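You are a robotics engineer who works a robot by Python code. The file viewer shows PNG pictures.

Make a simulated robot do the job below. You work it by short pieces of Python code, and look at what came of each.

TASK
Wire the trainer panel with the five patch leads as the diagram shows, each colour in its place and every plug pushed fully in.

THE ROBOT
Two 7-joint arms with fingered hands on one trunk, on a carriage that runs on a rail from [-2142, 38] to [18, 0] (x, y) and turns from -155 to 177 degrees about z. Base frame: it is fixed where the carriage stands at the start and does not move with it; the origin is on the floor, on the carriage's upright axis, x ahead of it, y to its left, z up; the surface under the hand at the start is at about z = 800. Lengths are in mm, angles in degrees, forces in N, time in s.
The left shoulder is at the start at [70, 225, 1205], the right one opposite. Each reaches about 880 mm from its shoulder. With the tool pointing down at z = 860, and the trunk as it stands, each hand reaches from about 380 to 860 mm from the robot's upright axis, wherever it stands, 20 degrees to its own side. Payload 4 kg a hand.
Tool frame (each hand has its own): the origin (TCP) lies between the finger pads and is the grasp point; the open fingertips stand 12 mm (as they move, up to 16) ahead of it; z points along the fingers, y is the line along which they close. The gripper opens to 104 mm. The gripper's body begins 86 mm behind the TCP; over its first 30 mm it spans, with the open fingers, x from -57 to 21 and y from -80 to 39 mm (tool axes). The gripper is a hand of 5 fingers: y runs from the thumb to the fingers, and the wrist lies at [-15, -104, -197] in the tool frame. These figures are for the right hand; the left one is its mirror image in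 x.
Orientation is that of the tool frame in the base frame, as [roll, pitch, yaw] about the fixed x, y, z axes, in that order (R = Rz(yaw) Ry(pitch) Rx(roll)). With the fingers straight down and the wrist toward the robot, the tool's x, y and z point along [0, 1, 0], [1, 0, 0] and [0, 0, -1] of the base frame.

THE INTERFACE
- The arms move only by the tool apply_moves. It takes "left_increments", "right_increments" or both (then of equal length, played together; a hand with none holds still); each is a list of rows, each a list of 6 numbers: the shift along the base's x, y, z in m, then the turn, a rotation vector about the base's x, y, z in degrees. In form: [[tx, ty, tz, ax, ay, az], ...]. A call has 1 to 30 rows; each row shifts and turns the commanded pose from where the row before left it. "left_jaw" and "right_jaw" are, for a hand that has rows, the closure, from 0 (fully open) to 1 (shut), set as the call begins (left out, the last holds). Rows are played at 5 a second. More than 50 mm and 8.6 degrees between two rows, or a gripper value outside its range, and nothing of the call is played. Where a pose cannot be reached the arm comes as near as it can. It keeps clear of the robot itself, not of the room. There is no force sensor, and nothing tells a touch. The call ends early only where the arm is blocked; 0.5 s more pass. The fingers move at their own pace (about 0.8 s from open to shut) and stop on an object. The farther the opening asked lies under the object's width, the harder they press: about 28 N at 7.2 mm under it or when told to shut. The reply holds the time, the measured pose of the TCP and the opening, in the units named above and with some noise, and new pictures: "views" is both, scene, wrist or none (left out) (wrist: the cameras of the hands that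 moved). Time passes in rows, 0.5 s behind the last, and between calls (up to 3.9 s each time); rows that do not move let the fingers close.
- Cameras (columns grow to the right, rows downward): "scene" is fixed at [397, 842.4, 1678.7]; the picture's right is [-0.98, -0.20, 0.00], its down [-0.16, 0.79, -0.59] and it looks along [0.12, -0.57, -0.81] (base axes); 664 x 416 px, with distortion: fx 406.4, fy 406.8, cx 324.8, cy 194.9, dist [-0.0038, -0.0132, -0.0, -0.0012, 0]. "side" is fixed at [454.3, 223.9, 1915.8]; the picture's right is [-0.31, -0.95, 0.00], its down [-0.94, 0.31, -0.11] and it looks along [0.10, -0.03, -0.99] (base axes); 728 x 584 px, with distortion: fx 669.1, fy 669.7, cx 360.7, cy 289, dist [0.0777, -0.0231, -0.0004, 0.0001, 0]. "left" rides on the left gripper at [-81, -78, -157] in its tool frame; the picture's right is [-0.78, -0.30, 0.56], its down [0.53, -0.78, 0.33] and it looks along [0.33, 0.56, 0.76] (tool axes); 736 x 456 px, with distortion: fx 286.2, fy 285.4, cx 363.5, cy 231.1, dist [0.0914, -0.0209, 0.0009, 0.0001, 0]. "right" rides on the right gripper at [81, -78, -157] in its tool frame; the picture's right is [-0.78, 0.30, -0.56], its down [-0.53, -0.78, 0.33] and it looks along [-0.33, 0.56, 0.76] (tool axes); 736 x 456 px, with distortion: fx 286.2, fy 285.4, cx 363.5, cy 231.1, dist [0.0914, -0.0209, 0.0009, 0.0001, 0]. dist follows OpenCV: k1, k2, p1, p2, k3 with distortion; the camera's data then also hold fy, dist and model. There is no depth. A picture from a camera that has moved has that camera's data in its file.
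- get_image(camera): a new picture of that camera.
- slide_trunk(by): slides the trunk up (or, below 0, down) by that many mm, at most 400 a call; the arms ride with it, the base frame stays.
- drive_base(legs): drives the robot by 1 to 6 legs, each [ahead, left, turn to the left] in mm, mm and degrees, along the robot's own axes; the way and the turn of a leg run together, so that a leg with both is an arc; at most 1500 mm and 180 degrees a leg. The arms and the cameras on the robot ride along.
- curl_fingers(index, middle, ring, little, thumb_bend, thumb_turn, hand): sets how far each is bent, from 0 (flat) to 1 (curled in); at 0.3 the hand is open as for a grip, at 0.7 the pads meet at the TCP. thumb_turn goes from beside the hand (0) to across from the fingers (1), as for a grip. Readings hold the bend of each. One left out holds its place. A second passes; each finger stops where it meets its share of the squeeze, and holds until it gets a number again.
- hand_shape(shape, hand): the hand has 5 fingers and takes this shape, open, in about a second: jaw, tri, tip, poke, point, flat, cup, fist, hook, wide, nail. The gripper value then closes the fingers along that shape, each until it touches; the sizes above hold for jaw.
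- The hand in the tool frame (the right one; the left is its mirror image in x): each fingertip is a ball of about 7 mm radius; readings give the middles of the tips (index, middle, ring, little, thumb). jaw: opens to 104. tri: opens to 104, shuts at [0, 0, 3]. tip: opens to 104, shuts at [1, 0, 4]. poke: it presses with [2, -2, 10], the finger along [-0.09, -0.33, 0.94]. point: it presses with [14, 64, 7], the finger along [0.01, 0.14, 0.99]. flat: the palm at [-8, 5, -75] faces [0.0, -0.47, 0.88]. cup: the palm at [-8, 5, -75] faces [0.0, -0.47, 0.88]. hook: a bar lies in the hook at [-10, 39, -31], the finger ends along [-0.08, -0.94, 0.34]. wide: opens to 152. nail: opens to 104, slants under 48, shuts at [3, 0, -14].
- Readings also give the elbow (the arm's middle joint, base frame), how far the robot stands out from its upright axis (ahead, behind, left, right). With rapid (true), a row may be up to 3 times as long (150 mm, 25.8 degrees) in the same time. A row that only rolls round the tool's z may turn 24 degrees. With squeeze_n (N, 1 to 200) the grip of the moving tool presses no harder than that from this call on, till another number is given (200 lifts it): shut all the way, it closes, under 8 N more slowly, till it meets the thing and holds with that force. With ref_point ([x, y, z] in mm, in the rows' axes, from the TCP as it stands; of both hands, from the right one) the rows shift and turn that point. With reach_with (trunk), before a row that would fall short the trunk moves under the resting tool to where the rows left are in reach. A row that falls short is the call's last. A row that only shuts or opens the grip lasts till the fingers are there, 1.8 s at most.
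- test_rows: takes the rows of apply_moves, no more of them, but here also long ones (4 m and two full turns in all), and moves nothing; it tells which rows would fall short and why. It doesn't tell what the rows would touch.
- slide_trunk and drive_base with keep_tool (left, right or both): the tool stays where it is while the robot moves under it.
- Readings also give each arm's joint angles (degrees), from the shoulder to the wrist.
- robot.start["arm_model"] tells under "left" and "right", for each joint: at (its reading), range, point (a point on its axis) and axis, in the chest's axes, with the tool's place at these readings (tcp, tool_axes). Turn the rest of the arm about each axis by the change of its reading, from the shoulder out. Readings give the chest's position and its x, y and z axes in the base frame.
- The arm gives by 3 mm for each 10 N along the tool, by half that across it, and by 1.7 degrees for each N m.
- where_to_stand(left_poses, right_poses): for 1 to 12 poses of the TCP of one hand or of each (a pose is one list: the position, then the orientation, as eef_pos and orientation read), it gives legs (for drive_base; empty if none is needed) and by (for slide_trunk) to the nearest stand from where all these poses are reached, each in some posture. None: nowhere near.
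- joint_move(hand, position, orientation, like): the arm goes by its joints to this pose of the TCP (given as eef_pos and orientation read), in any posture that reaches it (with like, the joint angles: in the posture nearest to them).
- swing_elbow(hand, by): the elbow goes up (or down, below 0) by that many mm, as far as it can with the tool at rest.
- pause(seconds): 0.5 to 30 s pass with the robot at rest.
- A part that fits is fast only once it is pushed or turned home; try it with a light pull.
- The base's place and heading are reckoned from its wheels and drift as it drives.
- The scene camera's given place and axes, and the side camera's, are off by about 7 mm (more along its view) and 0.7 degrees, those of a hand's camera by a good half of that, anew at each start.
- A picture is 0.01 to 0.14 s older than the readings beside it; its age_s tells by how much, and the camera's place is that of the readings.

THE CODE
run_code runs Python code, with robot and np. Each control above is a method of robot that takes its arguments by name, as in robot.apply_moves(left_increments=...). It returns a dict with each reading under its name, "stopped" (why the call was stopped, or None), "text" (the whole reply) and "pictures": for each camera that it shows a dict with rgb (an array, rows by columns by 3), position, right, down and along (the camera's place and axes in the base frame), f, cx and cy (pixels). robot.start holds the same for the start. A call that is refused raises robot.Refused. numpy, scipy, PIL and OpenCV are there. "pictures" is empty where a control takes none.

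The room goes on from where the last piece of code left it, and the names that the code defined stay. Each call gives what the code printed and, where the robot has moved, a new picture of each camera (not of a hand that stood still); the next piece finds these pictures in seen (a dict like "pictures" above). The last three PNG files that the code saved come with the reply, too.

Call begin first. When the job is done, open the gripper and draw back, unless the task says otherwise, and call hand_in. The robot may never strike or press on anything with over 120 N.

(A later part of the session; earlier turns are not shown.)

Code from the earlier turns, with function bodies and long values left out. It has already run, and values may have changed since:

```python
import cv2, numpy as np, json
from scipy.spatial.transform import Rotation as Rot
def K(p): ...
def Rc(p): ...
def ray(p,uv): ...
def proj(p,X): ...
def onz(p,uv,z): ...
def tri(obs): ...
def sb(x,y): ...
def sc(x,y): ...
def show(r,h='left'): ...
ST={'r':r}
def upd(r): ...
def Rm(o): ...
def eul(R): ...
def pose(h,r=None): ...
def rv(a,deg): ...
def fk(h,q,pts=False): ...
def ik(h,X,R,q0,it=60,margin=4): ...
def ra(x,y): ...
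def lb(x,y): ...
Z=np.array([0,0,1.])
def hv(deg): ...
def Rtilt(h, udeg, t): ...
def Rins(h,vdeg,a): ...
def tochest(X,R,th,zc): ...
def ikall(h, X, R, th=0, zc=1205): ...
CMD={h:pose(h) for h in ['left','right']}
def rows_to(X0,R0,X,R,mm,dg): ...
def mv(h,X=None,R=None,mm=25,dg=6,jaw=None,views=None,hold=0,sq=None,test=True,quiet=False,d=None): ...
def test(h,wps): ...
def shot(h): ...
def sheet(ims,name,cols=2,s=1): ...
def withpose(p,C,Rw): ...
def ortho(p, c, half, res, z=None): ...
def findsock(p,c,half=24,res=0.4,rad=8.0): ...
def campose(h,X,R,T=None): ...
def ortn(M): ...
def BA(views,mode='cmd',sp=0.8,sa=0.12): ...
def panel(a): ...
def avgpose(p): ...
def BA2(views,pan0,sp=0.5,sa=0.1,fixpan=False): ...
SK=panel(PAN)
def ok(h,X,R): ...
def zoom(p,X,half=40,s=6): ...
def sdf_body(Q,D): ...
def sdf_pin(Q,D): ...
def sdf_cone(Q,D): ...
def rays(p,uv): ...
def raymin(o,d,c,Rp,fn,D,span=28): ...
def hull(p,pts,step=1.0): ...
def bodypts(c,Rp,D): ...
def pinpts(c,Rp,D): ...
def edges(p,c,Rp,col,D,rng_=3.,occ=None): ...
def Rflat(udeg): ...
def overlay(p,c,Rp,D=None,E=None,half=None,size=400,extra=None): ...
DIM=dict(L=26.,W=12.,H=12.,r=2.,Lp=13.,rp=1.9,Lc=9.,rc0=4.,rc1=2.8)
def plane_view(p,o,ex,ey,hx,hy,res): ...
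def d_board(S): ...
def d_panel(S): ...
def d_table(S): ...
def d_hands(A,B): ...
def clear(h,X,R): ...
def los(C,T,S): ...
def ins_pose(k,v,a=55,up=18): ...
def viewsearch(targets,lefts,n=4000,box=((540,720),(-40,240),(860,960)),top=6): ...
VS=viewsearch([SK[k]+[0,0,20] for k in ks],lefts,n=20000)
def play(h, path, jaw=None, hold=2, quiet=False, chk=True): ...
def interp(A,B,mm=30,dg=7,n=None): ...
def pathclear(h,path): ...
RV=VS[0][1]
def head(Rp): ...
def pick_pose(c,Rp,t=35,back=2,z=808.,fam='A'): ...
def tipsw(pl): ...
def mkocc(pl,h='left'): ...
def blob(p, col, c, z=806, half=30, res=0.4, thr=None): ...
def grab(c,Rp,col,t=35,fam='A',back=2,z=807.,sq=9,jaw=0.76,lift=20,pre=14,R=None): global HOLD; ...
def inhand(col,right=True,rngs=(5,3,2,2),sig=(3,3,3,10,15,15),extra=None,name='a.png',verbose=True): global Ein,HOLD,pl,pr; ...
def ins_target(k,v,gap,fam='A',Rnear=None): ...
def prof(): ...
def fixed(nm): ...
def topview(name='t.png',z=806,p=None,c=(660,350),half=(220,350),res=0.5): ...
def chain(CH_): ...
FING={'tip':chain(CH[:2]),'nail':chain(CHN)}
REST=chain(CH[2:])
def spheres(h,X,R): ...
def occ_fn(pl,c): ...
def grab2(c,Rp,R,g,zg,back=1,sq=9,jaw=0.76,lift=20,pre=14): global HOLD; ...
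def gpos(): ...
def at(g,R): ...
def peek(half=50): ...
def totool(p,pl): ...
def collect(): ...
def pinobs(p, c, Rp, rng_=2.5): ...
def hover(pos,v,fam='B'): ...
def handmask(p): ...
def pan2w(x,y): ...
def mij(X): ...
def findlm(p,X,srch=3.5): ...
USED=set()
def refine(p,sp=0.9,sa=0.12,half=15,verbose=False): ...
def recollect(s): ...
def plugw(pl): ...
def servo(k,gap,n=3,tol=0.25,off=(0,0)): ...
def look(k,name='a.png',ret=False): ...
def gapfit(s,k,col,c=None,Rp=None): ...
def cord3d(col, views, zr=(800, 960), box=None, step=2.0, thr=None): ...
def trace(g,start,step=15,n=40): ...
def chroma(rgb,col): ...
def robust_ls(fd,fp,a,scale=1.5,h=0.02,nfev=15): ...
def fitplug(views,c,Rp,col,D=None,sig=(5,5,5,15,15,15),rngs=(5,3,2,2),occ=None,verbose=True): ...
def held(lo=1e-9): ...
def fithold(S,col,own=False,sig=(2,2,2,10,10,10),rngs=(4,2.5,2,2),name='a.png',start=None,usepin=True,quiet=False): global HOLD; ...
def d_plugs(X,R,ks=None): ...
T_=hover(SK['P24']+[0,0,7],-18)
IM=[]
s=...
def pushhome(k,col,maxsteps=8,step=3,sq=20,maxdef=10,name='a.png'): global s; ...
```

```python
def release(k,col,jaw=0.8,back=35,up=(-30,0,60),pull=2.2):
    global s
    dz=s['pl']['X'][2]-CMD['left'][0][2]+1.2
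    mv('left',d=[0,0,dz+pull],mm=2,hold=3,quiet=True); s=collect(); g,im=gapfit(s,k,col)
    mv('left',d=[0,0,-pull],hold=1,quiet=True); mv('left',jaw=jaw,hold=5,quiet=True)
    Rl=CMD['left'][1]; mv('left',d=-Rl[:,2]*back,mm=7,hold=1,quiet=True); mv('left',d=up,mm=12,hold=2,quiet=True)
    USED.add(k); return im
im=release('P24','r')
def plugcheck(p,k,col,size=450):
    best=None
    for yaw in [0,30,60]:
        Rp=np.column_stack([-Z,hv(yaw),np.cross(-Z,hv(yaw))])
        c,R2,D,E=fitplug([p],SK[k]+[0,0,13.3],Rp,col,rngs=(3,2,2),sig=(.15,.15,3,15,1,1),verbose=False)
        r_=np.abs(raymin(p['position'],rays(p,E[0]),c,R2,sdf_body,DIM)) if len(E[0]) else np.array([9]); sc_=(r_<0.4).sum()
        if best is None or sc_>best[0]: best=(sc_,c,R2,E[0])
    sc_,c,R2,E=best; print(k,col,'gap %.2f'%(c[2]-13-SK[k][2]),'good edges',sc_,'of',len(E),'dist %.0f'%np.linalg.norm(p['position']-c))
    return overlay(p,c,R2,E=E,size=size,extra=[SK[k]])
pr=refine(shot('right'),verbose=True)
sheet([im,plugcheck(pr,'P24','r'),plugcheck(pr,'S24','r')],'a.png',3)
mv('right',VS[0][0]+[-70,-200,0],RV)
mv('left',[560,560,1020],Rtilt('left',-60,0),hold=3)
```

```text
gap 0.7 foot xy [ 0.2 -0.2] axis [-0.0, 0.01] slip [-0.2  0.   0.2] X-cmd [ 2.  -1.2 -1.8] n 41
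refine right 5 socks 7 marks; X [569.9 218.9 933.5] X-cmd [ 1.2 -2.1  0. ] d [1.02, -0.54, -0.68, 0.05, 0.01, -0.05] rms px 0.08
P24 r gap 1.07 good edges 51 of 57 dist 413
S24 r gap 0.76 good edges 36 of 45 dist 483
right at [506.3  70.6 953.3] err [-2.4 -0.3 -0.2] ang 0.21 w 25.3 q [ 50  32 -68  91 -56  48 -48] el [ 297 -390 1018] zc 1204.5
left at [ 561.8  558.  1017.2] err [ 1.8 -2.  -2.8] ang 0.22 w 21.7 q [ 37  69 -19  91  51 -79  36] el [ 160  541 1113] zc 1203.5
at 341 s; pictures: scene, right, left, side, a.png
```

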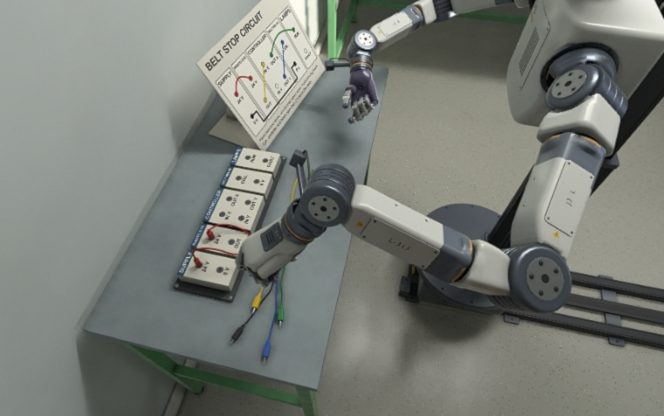

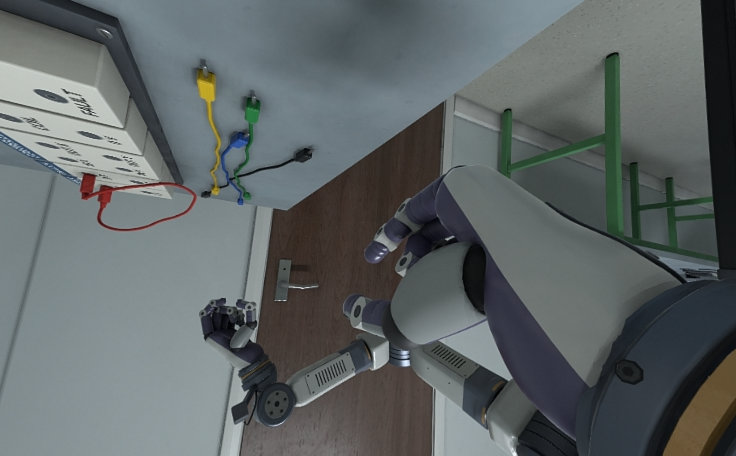

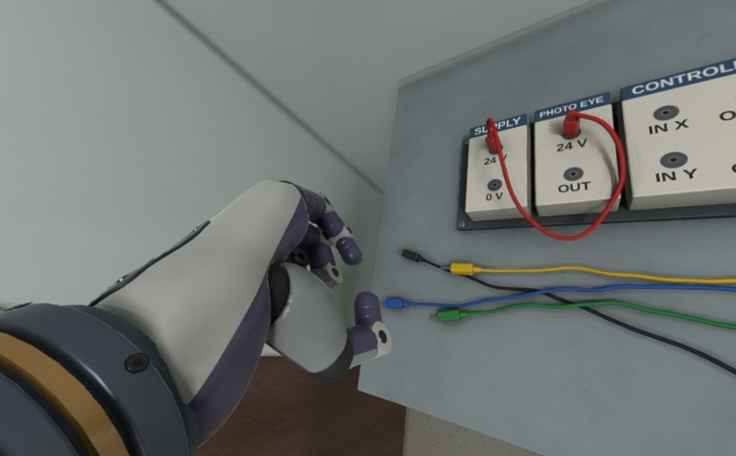

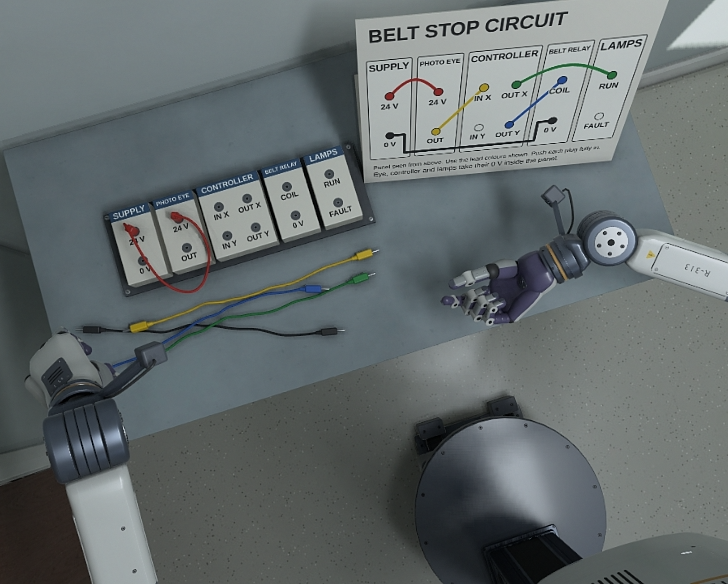

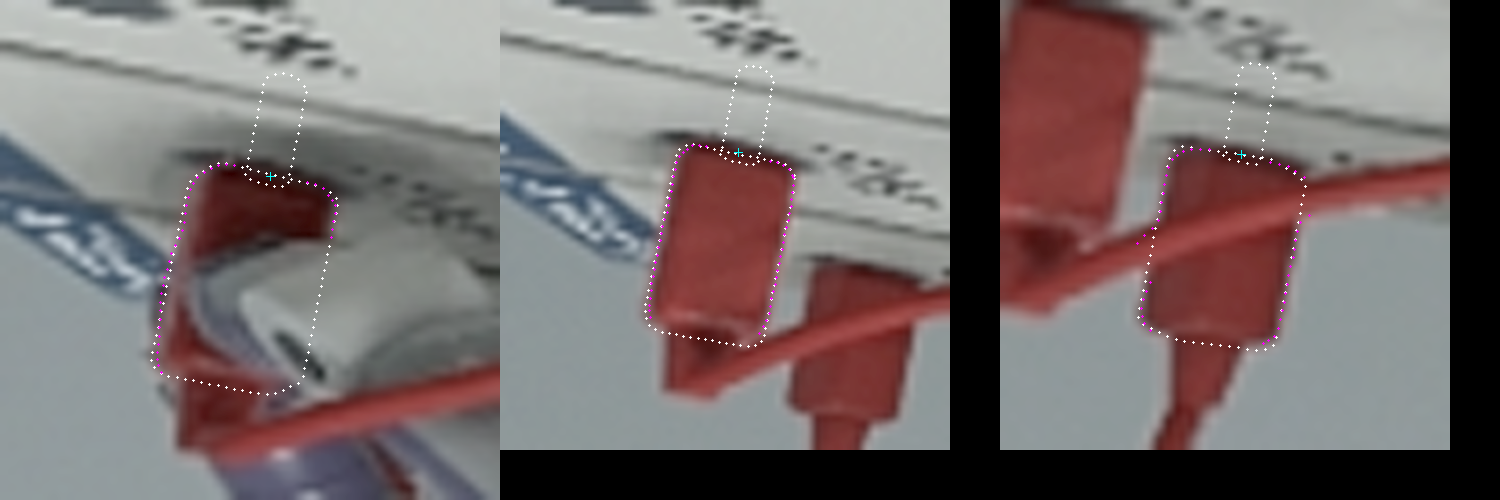

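```python
p1=refine(shot('left'),verbose=True); ps=fixed('side'); pr=refine(shot('right'))
g=cord3d('r',[p1,ps,pr],box=((600,800),(380,560)),step=1.5,thr=25); print(len(g))
gg=g[(np.hypot(*(g-SK['P24'])[:,:2].T)>12)]
T=trace(gg,SK['P24']+[0,0,35],13,n=30); print(T.round().astype(int).tolist())
```

```text
refine left 4 socks 18 marks; X [ 562.2  558.  1017.1] X-cmd [ 2.2 -2.  -2.9] d [-0.24, 0.55, -0.88, 0.08, -0.01, -0.04] rms px 0.04
6495
[[767, 439, 877], [758, 429, 874], [753, 419, 870], [742, 412, 870], [732, 408, 867], [720, 406, 862], [708, 405, 857], [696, 406, 853], [685, 411, 848], [674, 417, 843], [664, 423, 841], [653, 431, 843], [646, 441, 845], [643, 449, 853], [644, 458, 860], [649, 467, 869], [656, 474, 876], [665, 481, 882], [676, 486, 887], [687, 490, 892], [697, 492, 900], [708, 493, 906], [720, 496, 910], [732, 498, 913], [744, 500, 912], [756, 504, 908], [764, 506, 898], [765, 507, 886], [764, 509, 873], [765, 510, 862], [768, 513, 853]]
at 341 s; pictures: none, as the robot has not moved
```

```python
upd(robot.hand_shape(shape='tip',hand='left'))
def Rpitch(p,u=-90,t=0):
    R=Rtilt('left',u,t); return rv(R[:,0],-p)@R
R=Rpitch(35); print(R[:,2])
ap=np.array([644,450,854.]); X=ap+R[:,2]*8
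print(clear('left',X,R))
play('left',interp(CMD['left'],(X-R[:,2]*55,R)),jaw=0.7,hold=2)
mv('left',X,R,mm=8,hold=3); ims=[]; peek(70)
mv('left',jaw=0.99,sq=5,hold=9,quiet=True); peek(70)
mv('left',[655,458,900],R,mm=8,hold=2); peek(70)
sheet(ims,'a.png',3,3)
```

```text
[ 0.6  0.  -0.8]
{'table': 29, 'panel': 9, 'board': 326, 'other': 261}
left at [619.  449.  892.2] err [ 2.  -1.  -0.3] ang 0.41 w 30.3 q [  5  58 -13  96  20 -19  39] zc 1203.5
left at [651.8 448.7 846.7] err [ 3.2 -1.3 -0.7] ang 0.32 w 30.1 q [ 13  52 -20  84  20 -14  35] el [137 488 998] zc 1203.5
30.1 [[-0.2, 23.1, 4.1], [-0.9, -24.1, 3.4]]
0.0 [[-2.0, 3.5, 3.8], [-0.4, -5.1, 3.6]]
left at [656.9 457.1 898.1] err [ 1.9 -0.9 -1.9] ang 0.42 w 0.0 q [ 17  58 -23  88  25 -18  36] el [ 144  508 1032] zc 1203.5
0.0 [[-2.0, 3.5, 3.8], [-0.4, -5.1, 3.6]]
at 352 s; pictures: scene, left, side, a.png
```

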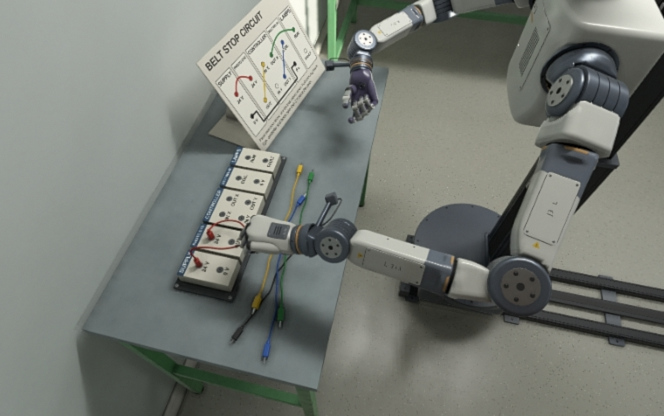

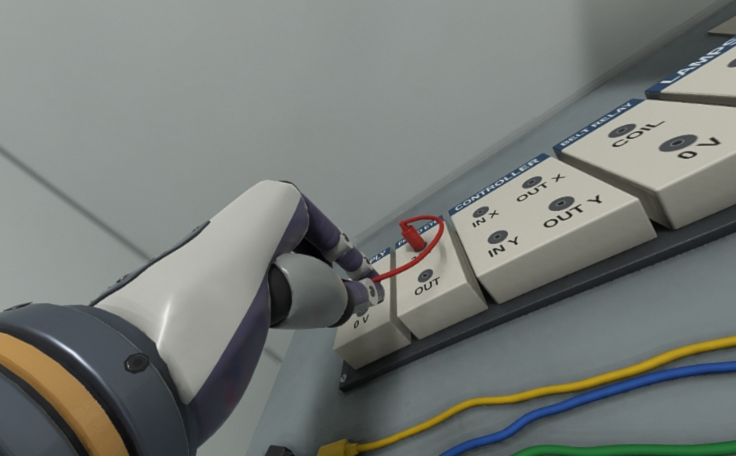

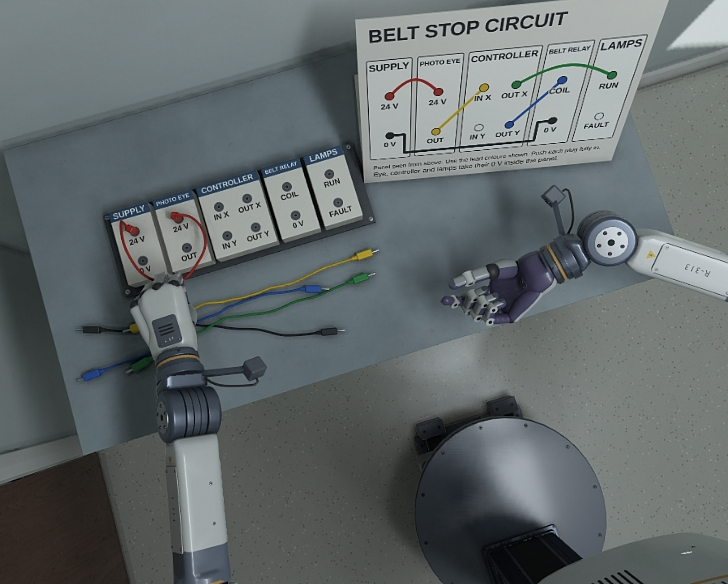

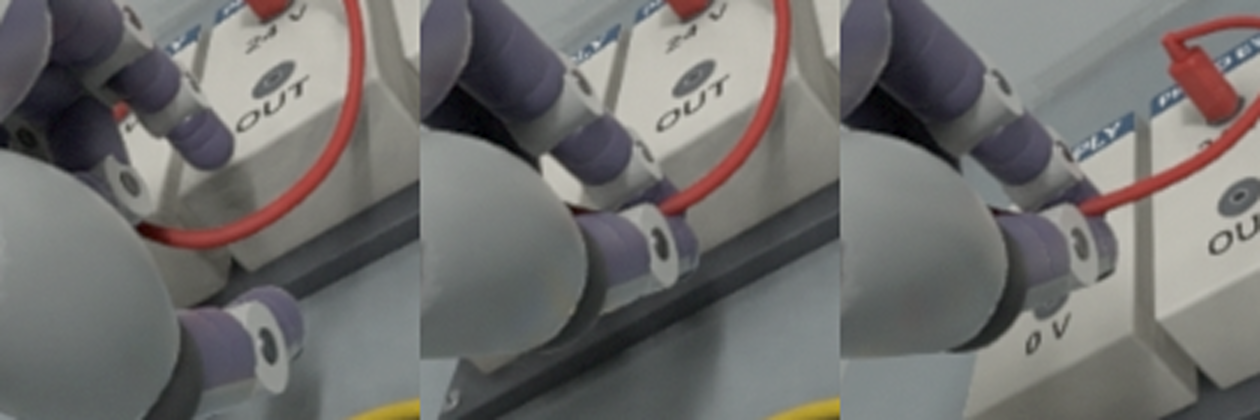

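```python
W=[([680,465,945],Rpitch(35)),([725,470,980],Rpitch(40)),([780,470,980],Rpitch(45)),([820,465,950],Rpitch(48)),([835,460,925],Rpitch(50))]
for X,R in W:
    if not ok('left',X,R): break
    mv('left',X,R,mm=10,hold=1)
ims=[]; peek(90)
mv('left',jaw=0.65,hold=6,quiet=True); peek(90)
mv('left',d=[-35,0,50],mm=10,hold=4); peek(90)
sheet(ims,'a.png',3,2.5)
```

```text
left at [682.  464.8 943.6] err [ 2.  -0.2 -1.4] ang 0.42 w 0.0 q [ 28  62 -32  86  33 -20  34] el [ 165  521 1063] zc 1206.1
left at [728.1 468.8 978. ] err [ 3.1 -1.2 -2. ] ang 0.54 w 0.0 q [ 38  58 -36  78  37 -16  28] el [ 199  508 1066] zc 1206.1
left at [782.  469.8 977.6] err [ 2.  -0.2 -2.4] ang 0.64 w 0.0 q [ 48  51 -45  63  40  -6  23] el [ 246  481 1066] zc 1206.1
left at [821.6 462.2 947.8] err [ 1.6 -2.8 -2.2] ang 0.41 w 0.0 q [ 57  43 -58  44  41   7  25] el [ 294  443 1073] zc 1206.1
left at [837.4 457.5 922. ] err [ 2.4 -2.5 -3. ] ang 0.41 w 0.0 q [ 60  36 -64  30  40  16  30] el [ 323  410 1068] zc 1206.1
0.0 [[-2.0, 3.5, 3.8], [-0.4, -5.1, 3.6]]
37.4 [[0.4, 24.8, 3.8], [-0.2, -27.0, 3.6]]
left at [802.1 458.7 971.6] err [ 2.1 -1.3 -3.4] ang 0.42 w 37.4 q [ 48  45 -42  56  41   0  17] el [ 263  458 1050] zc 1206.1
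37.4 [[0.4, 24.8, 3.8], [-0.2, -27.0, 3.6]]
at 365 s; pictures: scene, left, side, a.png
```

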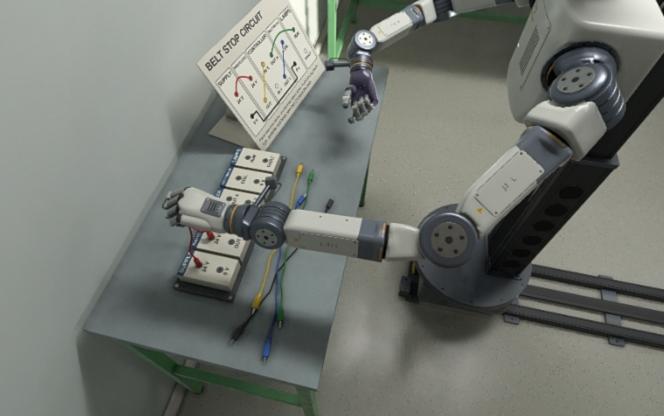

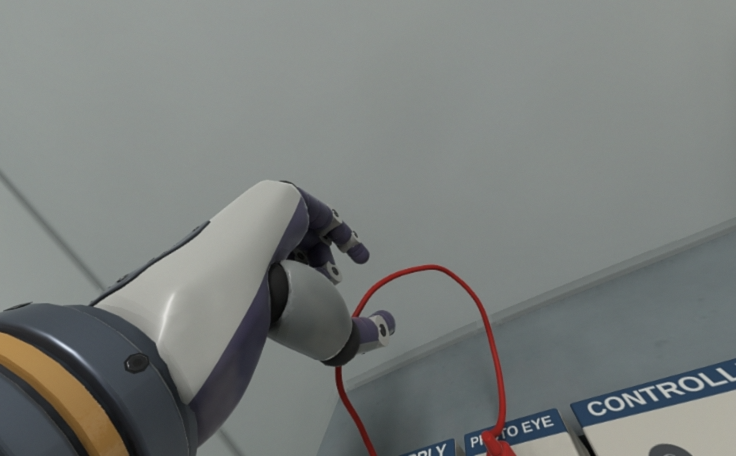

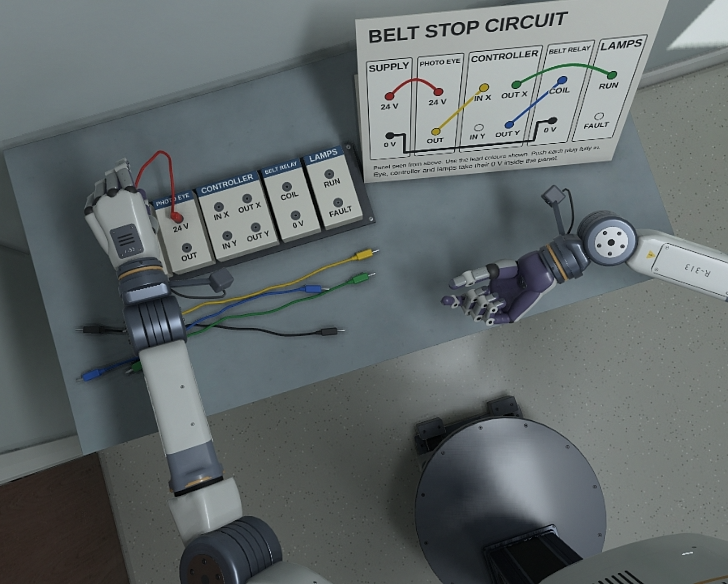

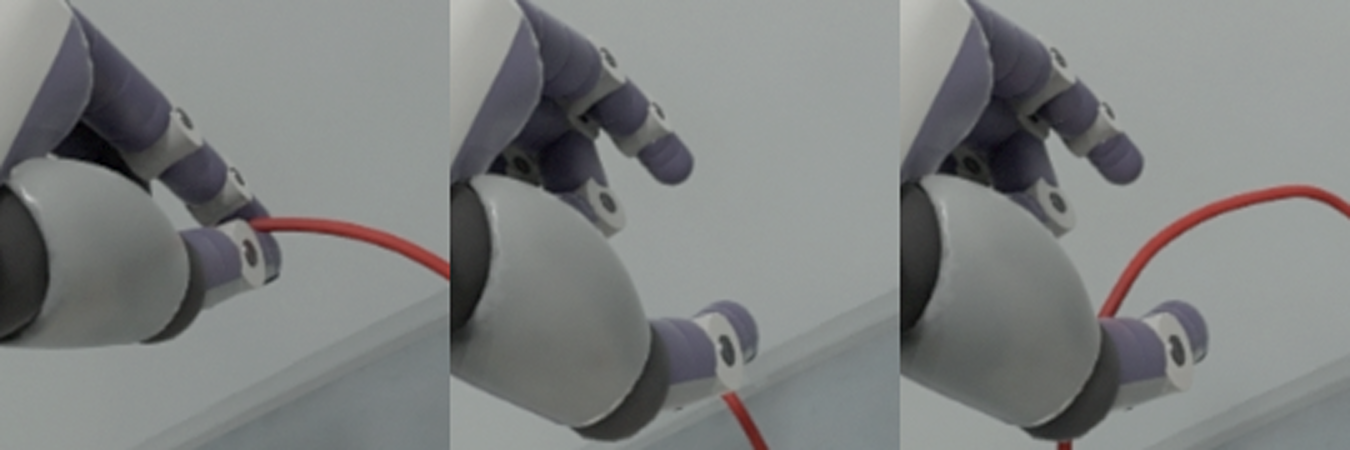

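```python
mv('left',[775,460,965],Rpitch(25),mm=8,dg=4,hold=2); ims=[]; peek(110)
mv('left',[700,460,990],Rpitch(10),mm=12,hold=3); peek(110)
mv('left',[560,600,1020],Rtilt('left',-65,0),hold=3)
sheet(ims,'a.png',2,2.5); ps=topview()
```

```text
left at [777.1 457.9 962.4] err [ 2.1 -2.1 -2.6] ang 0.52 w 37.4 q [ 62  50 -58  59  62 -28   8] el [ 280  478 1106] zc 1205.3
37.4 [[0.4, 24.8, 3.8], [-0.2, -27.0, 3.6]]
left at [702.6 458.8 988.5] err [ 2.6 -1.2 -1.5] ang 0.51 w 37.4 q [ 66  59 -60  73  66 -49  13] el [ 249  506 1138] zc 1203.6
37.4 [[0.4, 24.8, 3.8], [-0.2, -27.0, 3.6]]
left at [ 561.   599.3 1017.7] err [ 1.  -0.7 -2.3] ang 0.36 w 37.4 q [ 64  80 -57  84  67 -64  29] el [ 143  557 1179] zc 1203.6
at 371 s; pictures: scene, left, side, a.png, t.png
```

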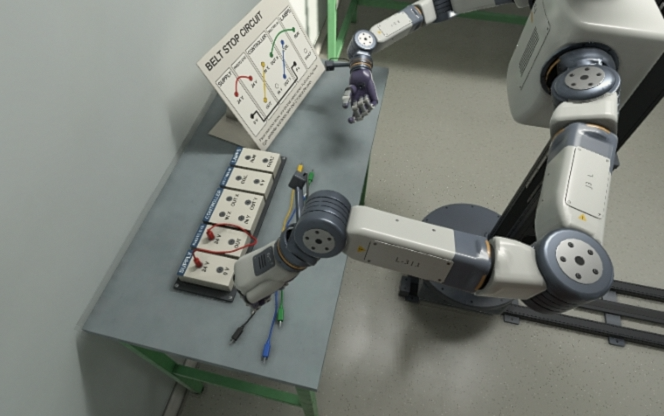

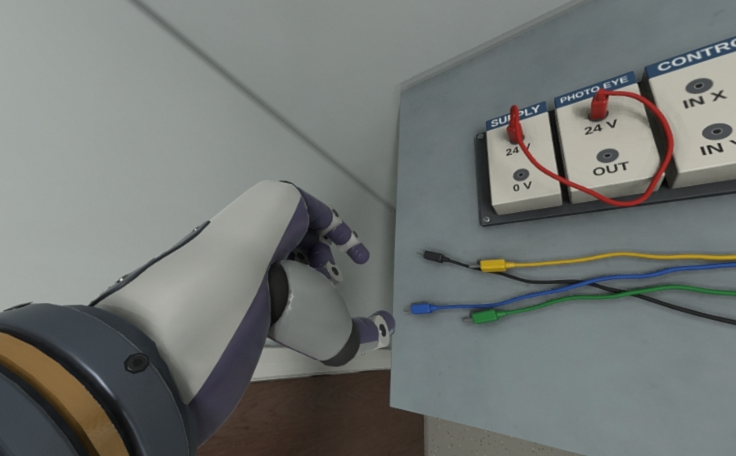

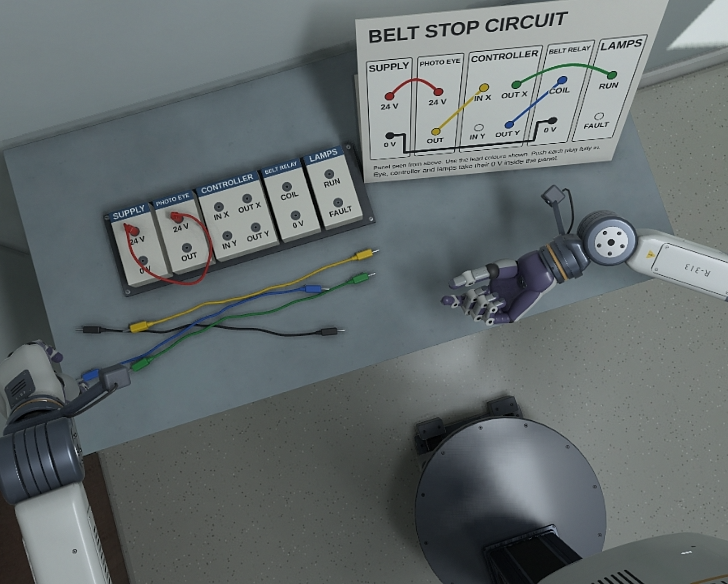

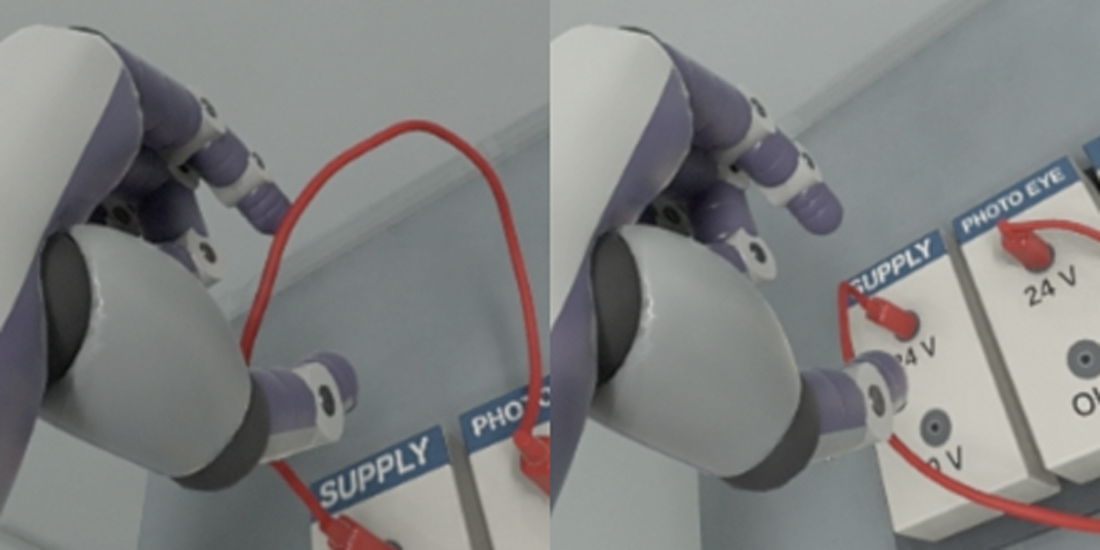

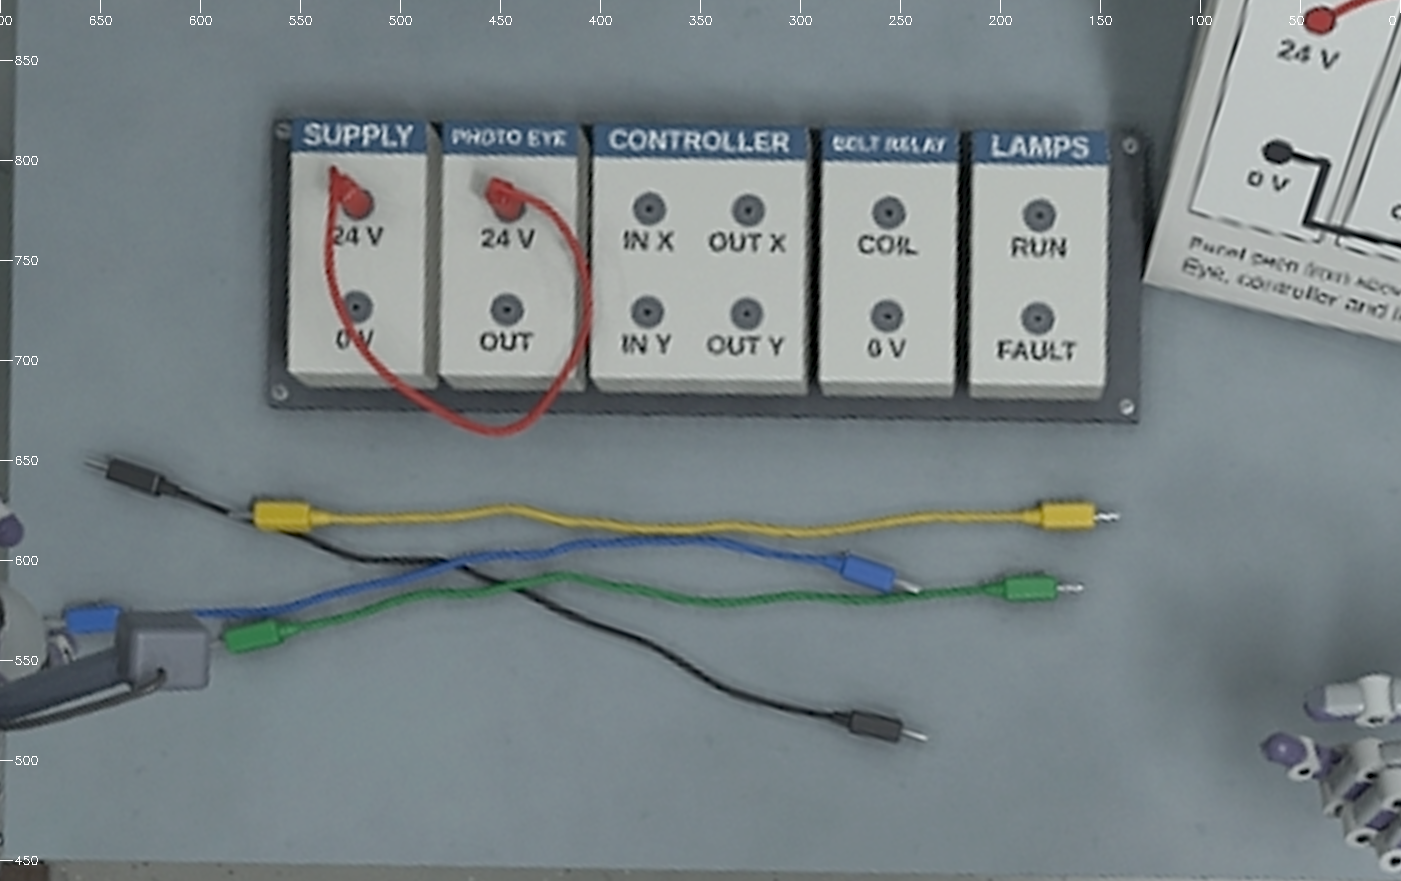

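```python
p1=refine(shot('left')); pr=refine(shot('right'))
g=cord3d('r',[p1,ps,pr],box=((600,800),(380,560)),step=1.5,thr=25)
ap=g[g[:,0]<g[:,0].min()+6].mean(0); print(ap)
R=Rpitch(35); X=ap+R[:,2]*8; print(clear('left',X,R))
play('left',interp(CMD['left'],(X-R[:,2]*55,R)),jaw=0.7,hold=2)
mv('left',X,R,mm=8,hold=2,quiet=True); ims=[]
mv('left',jaw=0.99,sq=5,hold=9,quiet=True)
W=[([660,458,905],Rpitch(35)),([680,465,945],Rpitch(35)),([725,468,980],Rpitch(35)),([780,465,980],Rpitch(30)),([822,455,950],Rpitch(25))]
for X,R in W:
    if not ok('left',X,R): break
    mv('left',X,R,mm=10,hold=0,quiet=True)
peek(130)
mv('left',jaw=0.35,hold=8,quiet=True); peek(130)
mv('left',d=[-10,0,70],mm=10,hold=4); peek(130)
sheet(ims,'a.png',3,2)
```

```text
[651.2 439.2 875.4]
{'table': 51, 'panel': 24, 'board': 317, 'other': 250}
left at [624.2 439.  910.7] err [-0.1 -0.2 -3.2] ang 0.54 w 29.7 q [ 33  74 -55  98 -14 -21  93] zc 1203.7
0.0 [[-1.3, 6.5, 5.6], [-1.0, -7.8, 4.0]]
70.3 [[0.9, 41.1, 3.9], [-0.2, -42.1, 3.3]]
left at [ 813.   454.  1017.3] err [ 1.  -1.  -2.7] ang 0.78 w 70.3 q [ 106   38 -148   49    2    6  129] el [ 338  425 1265] zc 1205.8
70.3 [[0.9, 41.1, 3.9], [-0.2, -42.1, 3.3]]
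at 392 s; pictures: scene, left, side, a.png
```

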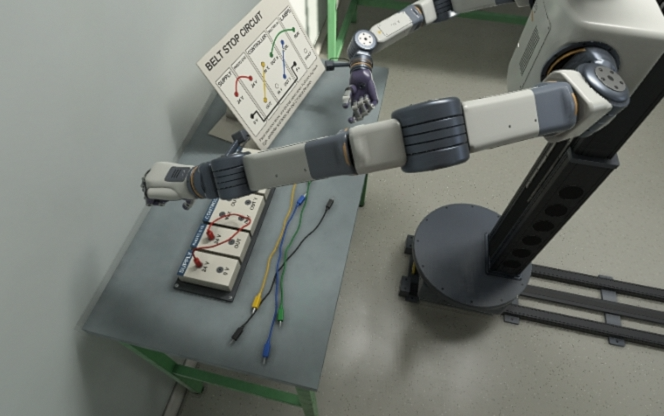

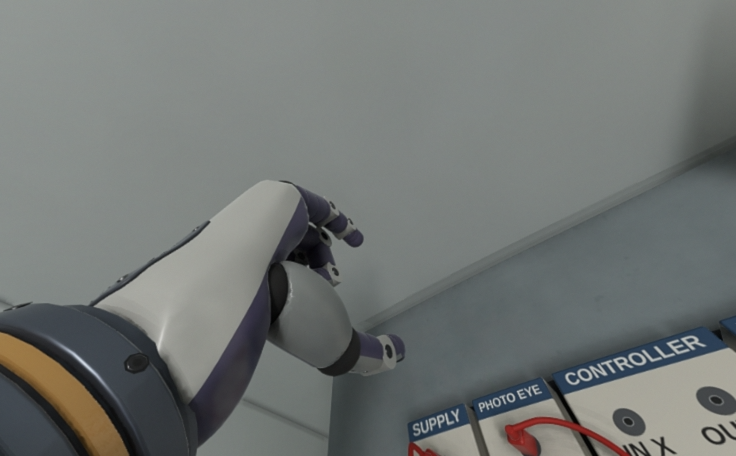

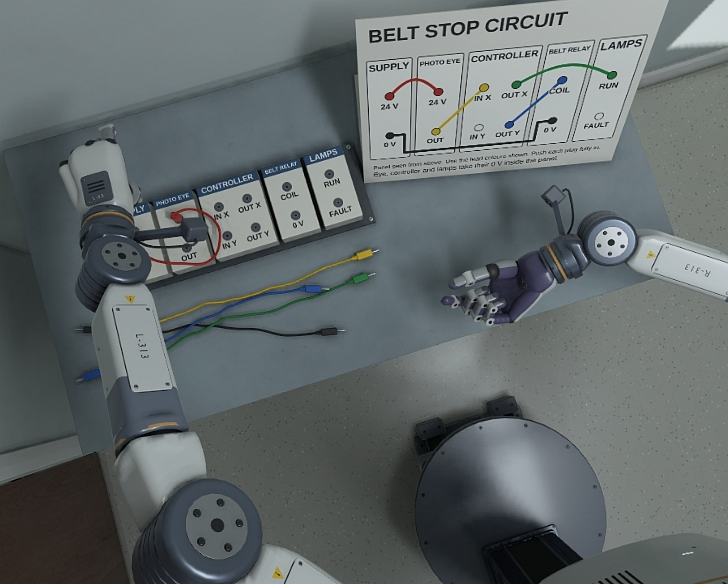

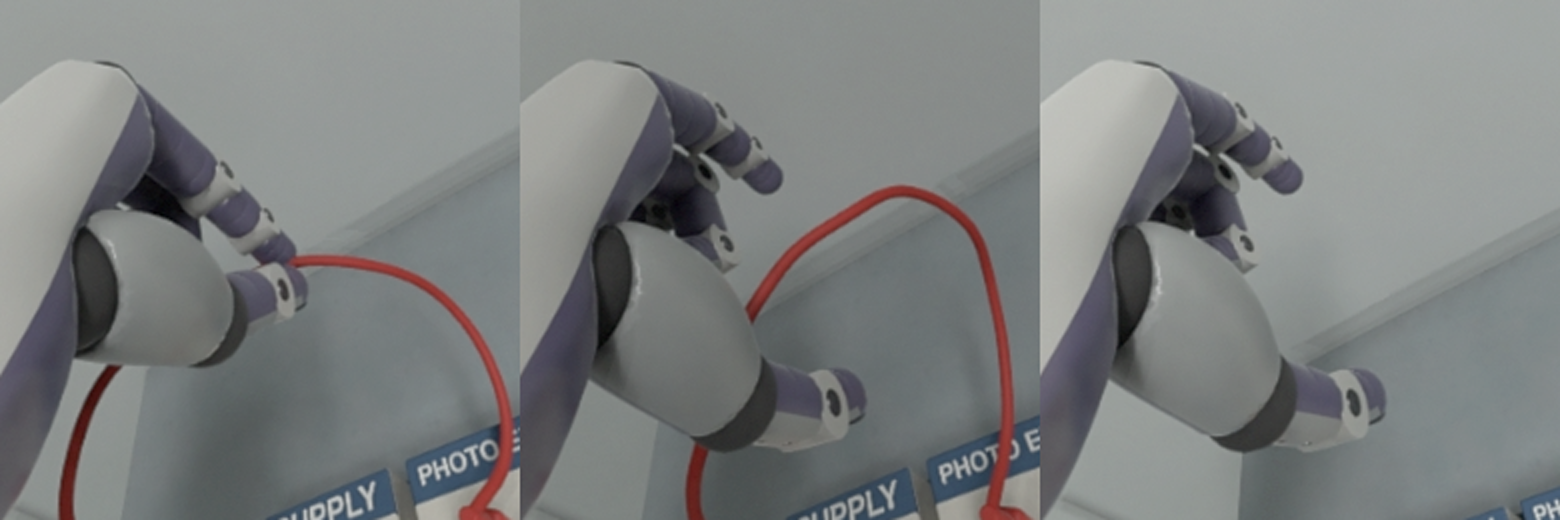

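```python
mv('left',[640,470,1040],Rtilt('left',-80,0),jaw=0.78)
r=upd(robot.joint_move(hand='left',position=[600,450,1030],orientation=[float(v) for v in eul(Rtilt('left',-90,0))],like=[48,62,-33,90,58,-72,20])); show(r)
CMD['left']=(np.array([600,450,1030.]),Rtilt('left',-90,0))
def sph_shape(shape,X,R):
    S_=np.vstack([FING[shape],REST]); return np.c_[np.array(X,float)+S_[:,:3]@R.T,S_[:,3]]
def d_plugs(X,R,ks=None,shape='nail'):
    S_=sph_shape(shape,X,R); o={}
    for k in (ks or USED):
        v=S_[:,:3]-SK[k]; o[k]=round(float((np.hypot(np.hypot(v[:,0],v[:,1]),v[:,2]-np.clip(v[:,2],0,30))-S_[:,3]-7.5).min()))
    return o
def wdist(X,R,zc=1205): return round(np.linalg.norm(X+R@[15,-104.4,-197.2]-[70,225,zc]))
for k,ks in [('INX',['P24','OUTX']),('OUTX',['INX']),('POUT',['P24','S24','INX']),('COIL',['OUTX','RUN']),('OUTY',['OUTX','INX','COIL']),('R0',['OUTY','COIL','RUN']),('S0',['S24','POUT','P24'])]:
    print(k)
    for v in [-60,-45,-30,-15,0,15,30]:
        T_=hover(SK[k]+[0,0,-14],v); print('   ',v,d_plugs(*T_,ks),wdist(*T_))
for X in [[540,100,830],[540,220,830]]:
    o=[]
    for u in range(-270,91,30):
        d,q=ikall('left',X,Rtilt('left',u,0)); o.append((u,round(d),len(q)))
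    print(X,o)
```

```text
left at [ 789.3  454.9 1021.1] err [149.3 -15.1 -18.9] ang 23.83 w 26.2 q [ 111   41 -148   56  -42    7  172] el [ 322  440 1287] zc 1205.8
left [599.9, 449.6, 1030.6] [179.8, -0.1, 89.9] w 20.2 tip bend [0.61, 0.93, 0.95, 0.96, 0.62, 1.0] 
  tips [[-0.2, 17.1, 3.6], [8.1, -4.2, -47.1], [24.7, -7.0, -55.4], [36.3, -8.7, -61.4], [-0.3, -19.9, 2.8]] 
  q [49.8, 64.6, -31.2, 91.9, 63.7, -75.2, 15.0] stopped None t 397.5
INX
    -60 {'P24': -12, 'OUTX': 32} 617
    -45 {'P24': 0, 'OUTX': 25} 592
    -30 {'P24': 4, 'OUTX': 16} 580
    -15 {'P24': 3, 'OUTX': 7} 583
    0 {'P24': 12, 'OUTX': 0} 600
    15 {'P24': 22, 'OUTX': -6} 629
    30 {'P24': 31, 'OUTX': -8} 666
OUTX
    -60 {'INX': -11} 601
    -45 {'INX': -15} 579
    -30 {'INX': -7} 571
    -15 {'INX': -12} 578
    0 {'INX': -2} 598
    15 {'INX': 6} 629
    30 {'INX': 15} 668
POUT
    -60 {'P24': 16, 'S24': 22, 'INX': 73} 604
    -45 {'P24': 26, 'S24': 24, 'INX': 73} 575
    -30 {'P24': 33, 'S24': 32, 'INX': 68} 557
    -15 {'P24': 38, 'S24': 43, 'INX': 59} 553
    0 {'P24': 41, 'S24': 52, 'INX': 51} 564
    15 {'P24': 38, 'S24': 61, 'INX': 43} 588
    30 {'P24': 34, 'S24': 70, 'INX': 37} 622
COIL
    -60 {'OUTX': -12, 'RUN': 54} 585
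    -45 {'OUTX': 0, 'RUN': 45} 568
    -30 {'OUTX': 4, 'RUN': 37} 565
    -15 {'OUTX': 3, 'RUN': 29} 577
    0 {'OUTX': 12, 'RUN': 23} 602
    15 {'OUTX': 22, 'RUN': 16} 636
    30 {'OUTX': 31, 'RUN': 12} 677
OUTY
    -60 {'OUTX': 16, 'INX': 5, 'COIL': 73} 557
    -45 {'OUTX': 26, 'INX': 14, 'COIL': 73} 535
    -30 {'OUTX': 33, 'INX': 24, 'COIL': 68} 526
    -15 {'OUTX': 38, 'INX': 33, 'COIL': 59} 532
    0 {'OUTX': 41, 'INX': 42, 'COIL': 51} 552
    15 {'OUTX': 38, 'INX': 51, 'COIL': 43} 583
    30 {'OUTX': 34, 'INX': 57, 'COIL': 37} 622
R0
    -60 {'OUTY': -12, 'COIL': 16, 'RUN': 78} 540
    -45 {'OUTY': 0, 'COIL': 26, 'RUN': 77} 523
    -30 {'OUTY': 4, 'COIL': 33, 'RUN': 71} 520
    -15 {'OUTY': 3, 'COIL': 38, 'RUN': 62} 531
    0 {'OUTY': 12, 'COIL': 41, 'RUN': 53} 556
    15 {'OUTY': 22, 'COIL': 38, 'RUN': 46} 590
    30 {'OUTY': 31, 'COIL': 34, 'RUN': 40} 631
S0
    -60 {'S24': 16, 'POUT': 54, 'P24': 78} 642
    -45 {'S24': 26, 'POUT': 45, 'P24': 77} 609
    -30 {'S24': 33, 'POUT': 37, 'P24': 71} 587
    -15 {'S24': 38, 'POUT': 29, 'P24': 62} 578
    0 {'S24': 41, 'POUT': 23, 'P24': 53} 584
    15 {'S24': 38, 'POUT': 16, 'P24': 46} 603
    30 {'S24': 34, 'POUT': 12, 'P24': 40} 634
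[540, 100, 830] [(-270, 617, 6), (-240, 601, 5), (-210, 566, 5), (-180, 517, 7), (-150, 467, 6), (-120, 430, 6), (-90, 421, 8), (-60, 444, 7), (-30, 489, 7), (0, 540, 4), (30, 584, 2), (60, 611, 4), (90, 617, 5)]
[540, 220, 830] [(-270, 602, 8), (-240, 596, 8), (-210, 569, 6), (-180, 526, 7), (-150, 475, 7), (-120, 430, 6), (-90, 407, 8), (-60, 415, 8), (-30, 451, 8), (0, 501, 8), (30, 549, 4), (60, 585, 6), (90, 602, 6)]
at 398 s; pictures: scene, left, side
```

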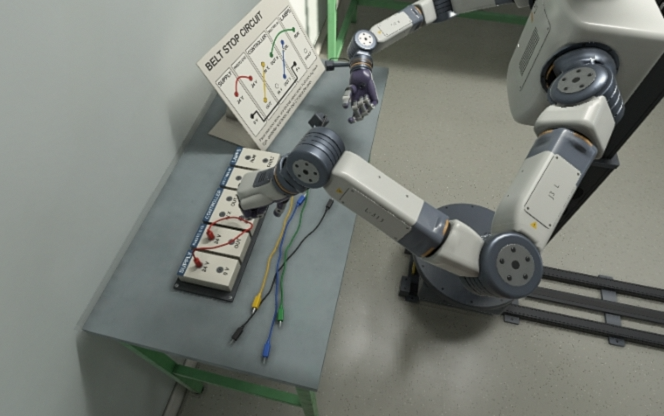

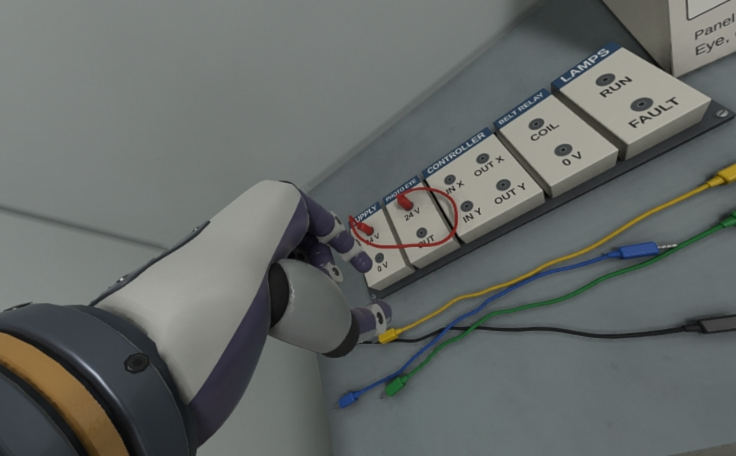

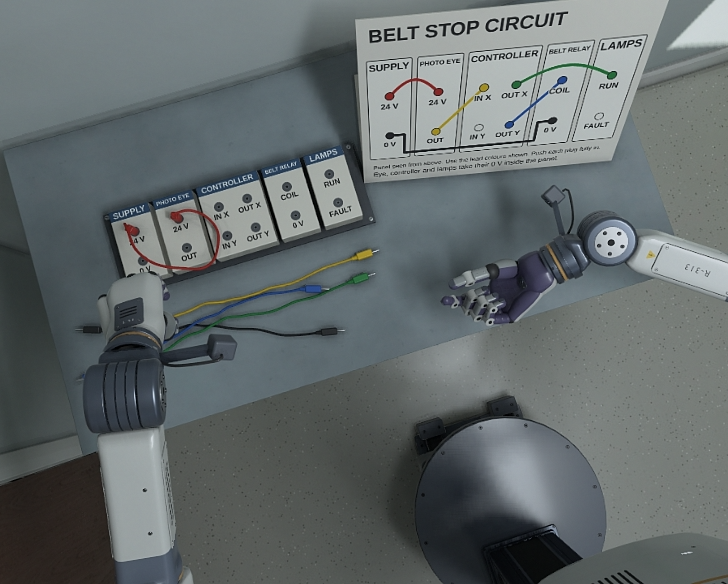

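```python
_mv,_play=mv,play
def _chk(h,tol):
    x,Rr=pose(h); X,R=CMD[h]; e=np.linalg.norm(x-X); ea=np.degrees(Rot.from_matrix(Rr@R.T).magnitude())
    if e>tol or ea>5:
        print('FELL SHORT',e,ea,ST['r']['text'][-400:]); CMD[h]=(x,Rr); raise RuntimeError('short')
def mv(h,*a,tol=14,**k):
    r=_mv(h,*a,**k); _chk(h,tol); return r
def play(h,*a,**k):
    _play(h,*a,**k); _chk(h,10)
def locate(col,xy,z=806,views=None,free=False,hd=None,name='a.png',half=28):
    m,h_=blob(views[0],col,xy,z=z,half=half); hd=h_ if hd is None else hd
    c,Rp,D,E=fitplug(views,m,Rflat(hd),col,rngs=(5,3,2,2),sig=(5,5,2,25,5,15) if free else (6,6,.3,25,1,15))
    sheet([overlay(p,c,Rp,E=e,size=500,half=int(45*p['f']/np.linalg.norm(p['position']-c))+8) for p,e in zip(views,E)],name,len(views))
    return c,Rp
mv('left',[640,650,900],Rtilt('left',-85,0),hold=3); p1=refine(shot('left'),verbose=True)
mv('left',[690,580,930],Rtilt('left',-115,-25),hold=3); p2=refine(shot('left'),verbose=True)
c,Rp=locate('y',[622,559],z=808,views=[p1,p2],free=True)
```

```text
left at [640.2 650.  901. ] err [0.2 0.  1. ] ang 0.22 w 20.2 q [ 58  52 -30  33  68 -58 -29] el [ 264  486 1102] zc 1204.1
refine left 2 socks 9 marks; X [641.1 650.  901.2] X-cmd [ 1.1 -0.   1.2] d [-0.11, 0.49, -0.08, 0.04, -0.03, 0.05] rms px 0.03
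left at [689.9 580.  931.1] err [-0.1  0.   1.1] ang 0.1 w 20.2 q [ 54  52 -34  54  63 -53 -46] el [ 257  486 1090] zc 1204.1
refine left 2 socks 8 marks; X [689.5 580.5 931.4] X-cmd [-0.5  0.5  1.4] d [0.08, 0.95, -0.04, 0.07, -0.02, 0.02] rms px 0.04
y c [621.5 557.5 808.2] head 88.8 pitch 2.3 roll 7.4 n [93, 96] bias -0.08
at 402 s; pictures: scene, left, side, a.png
```

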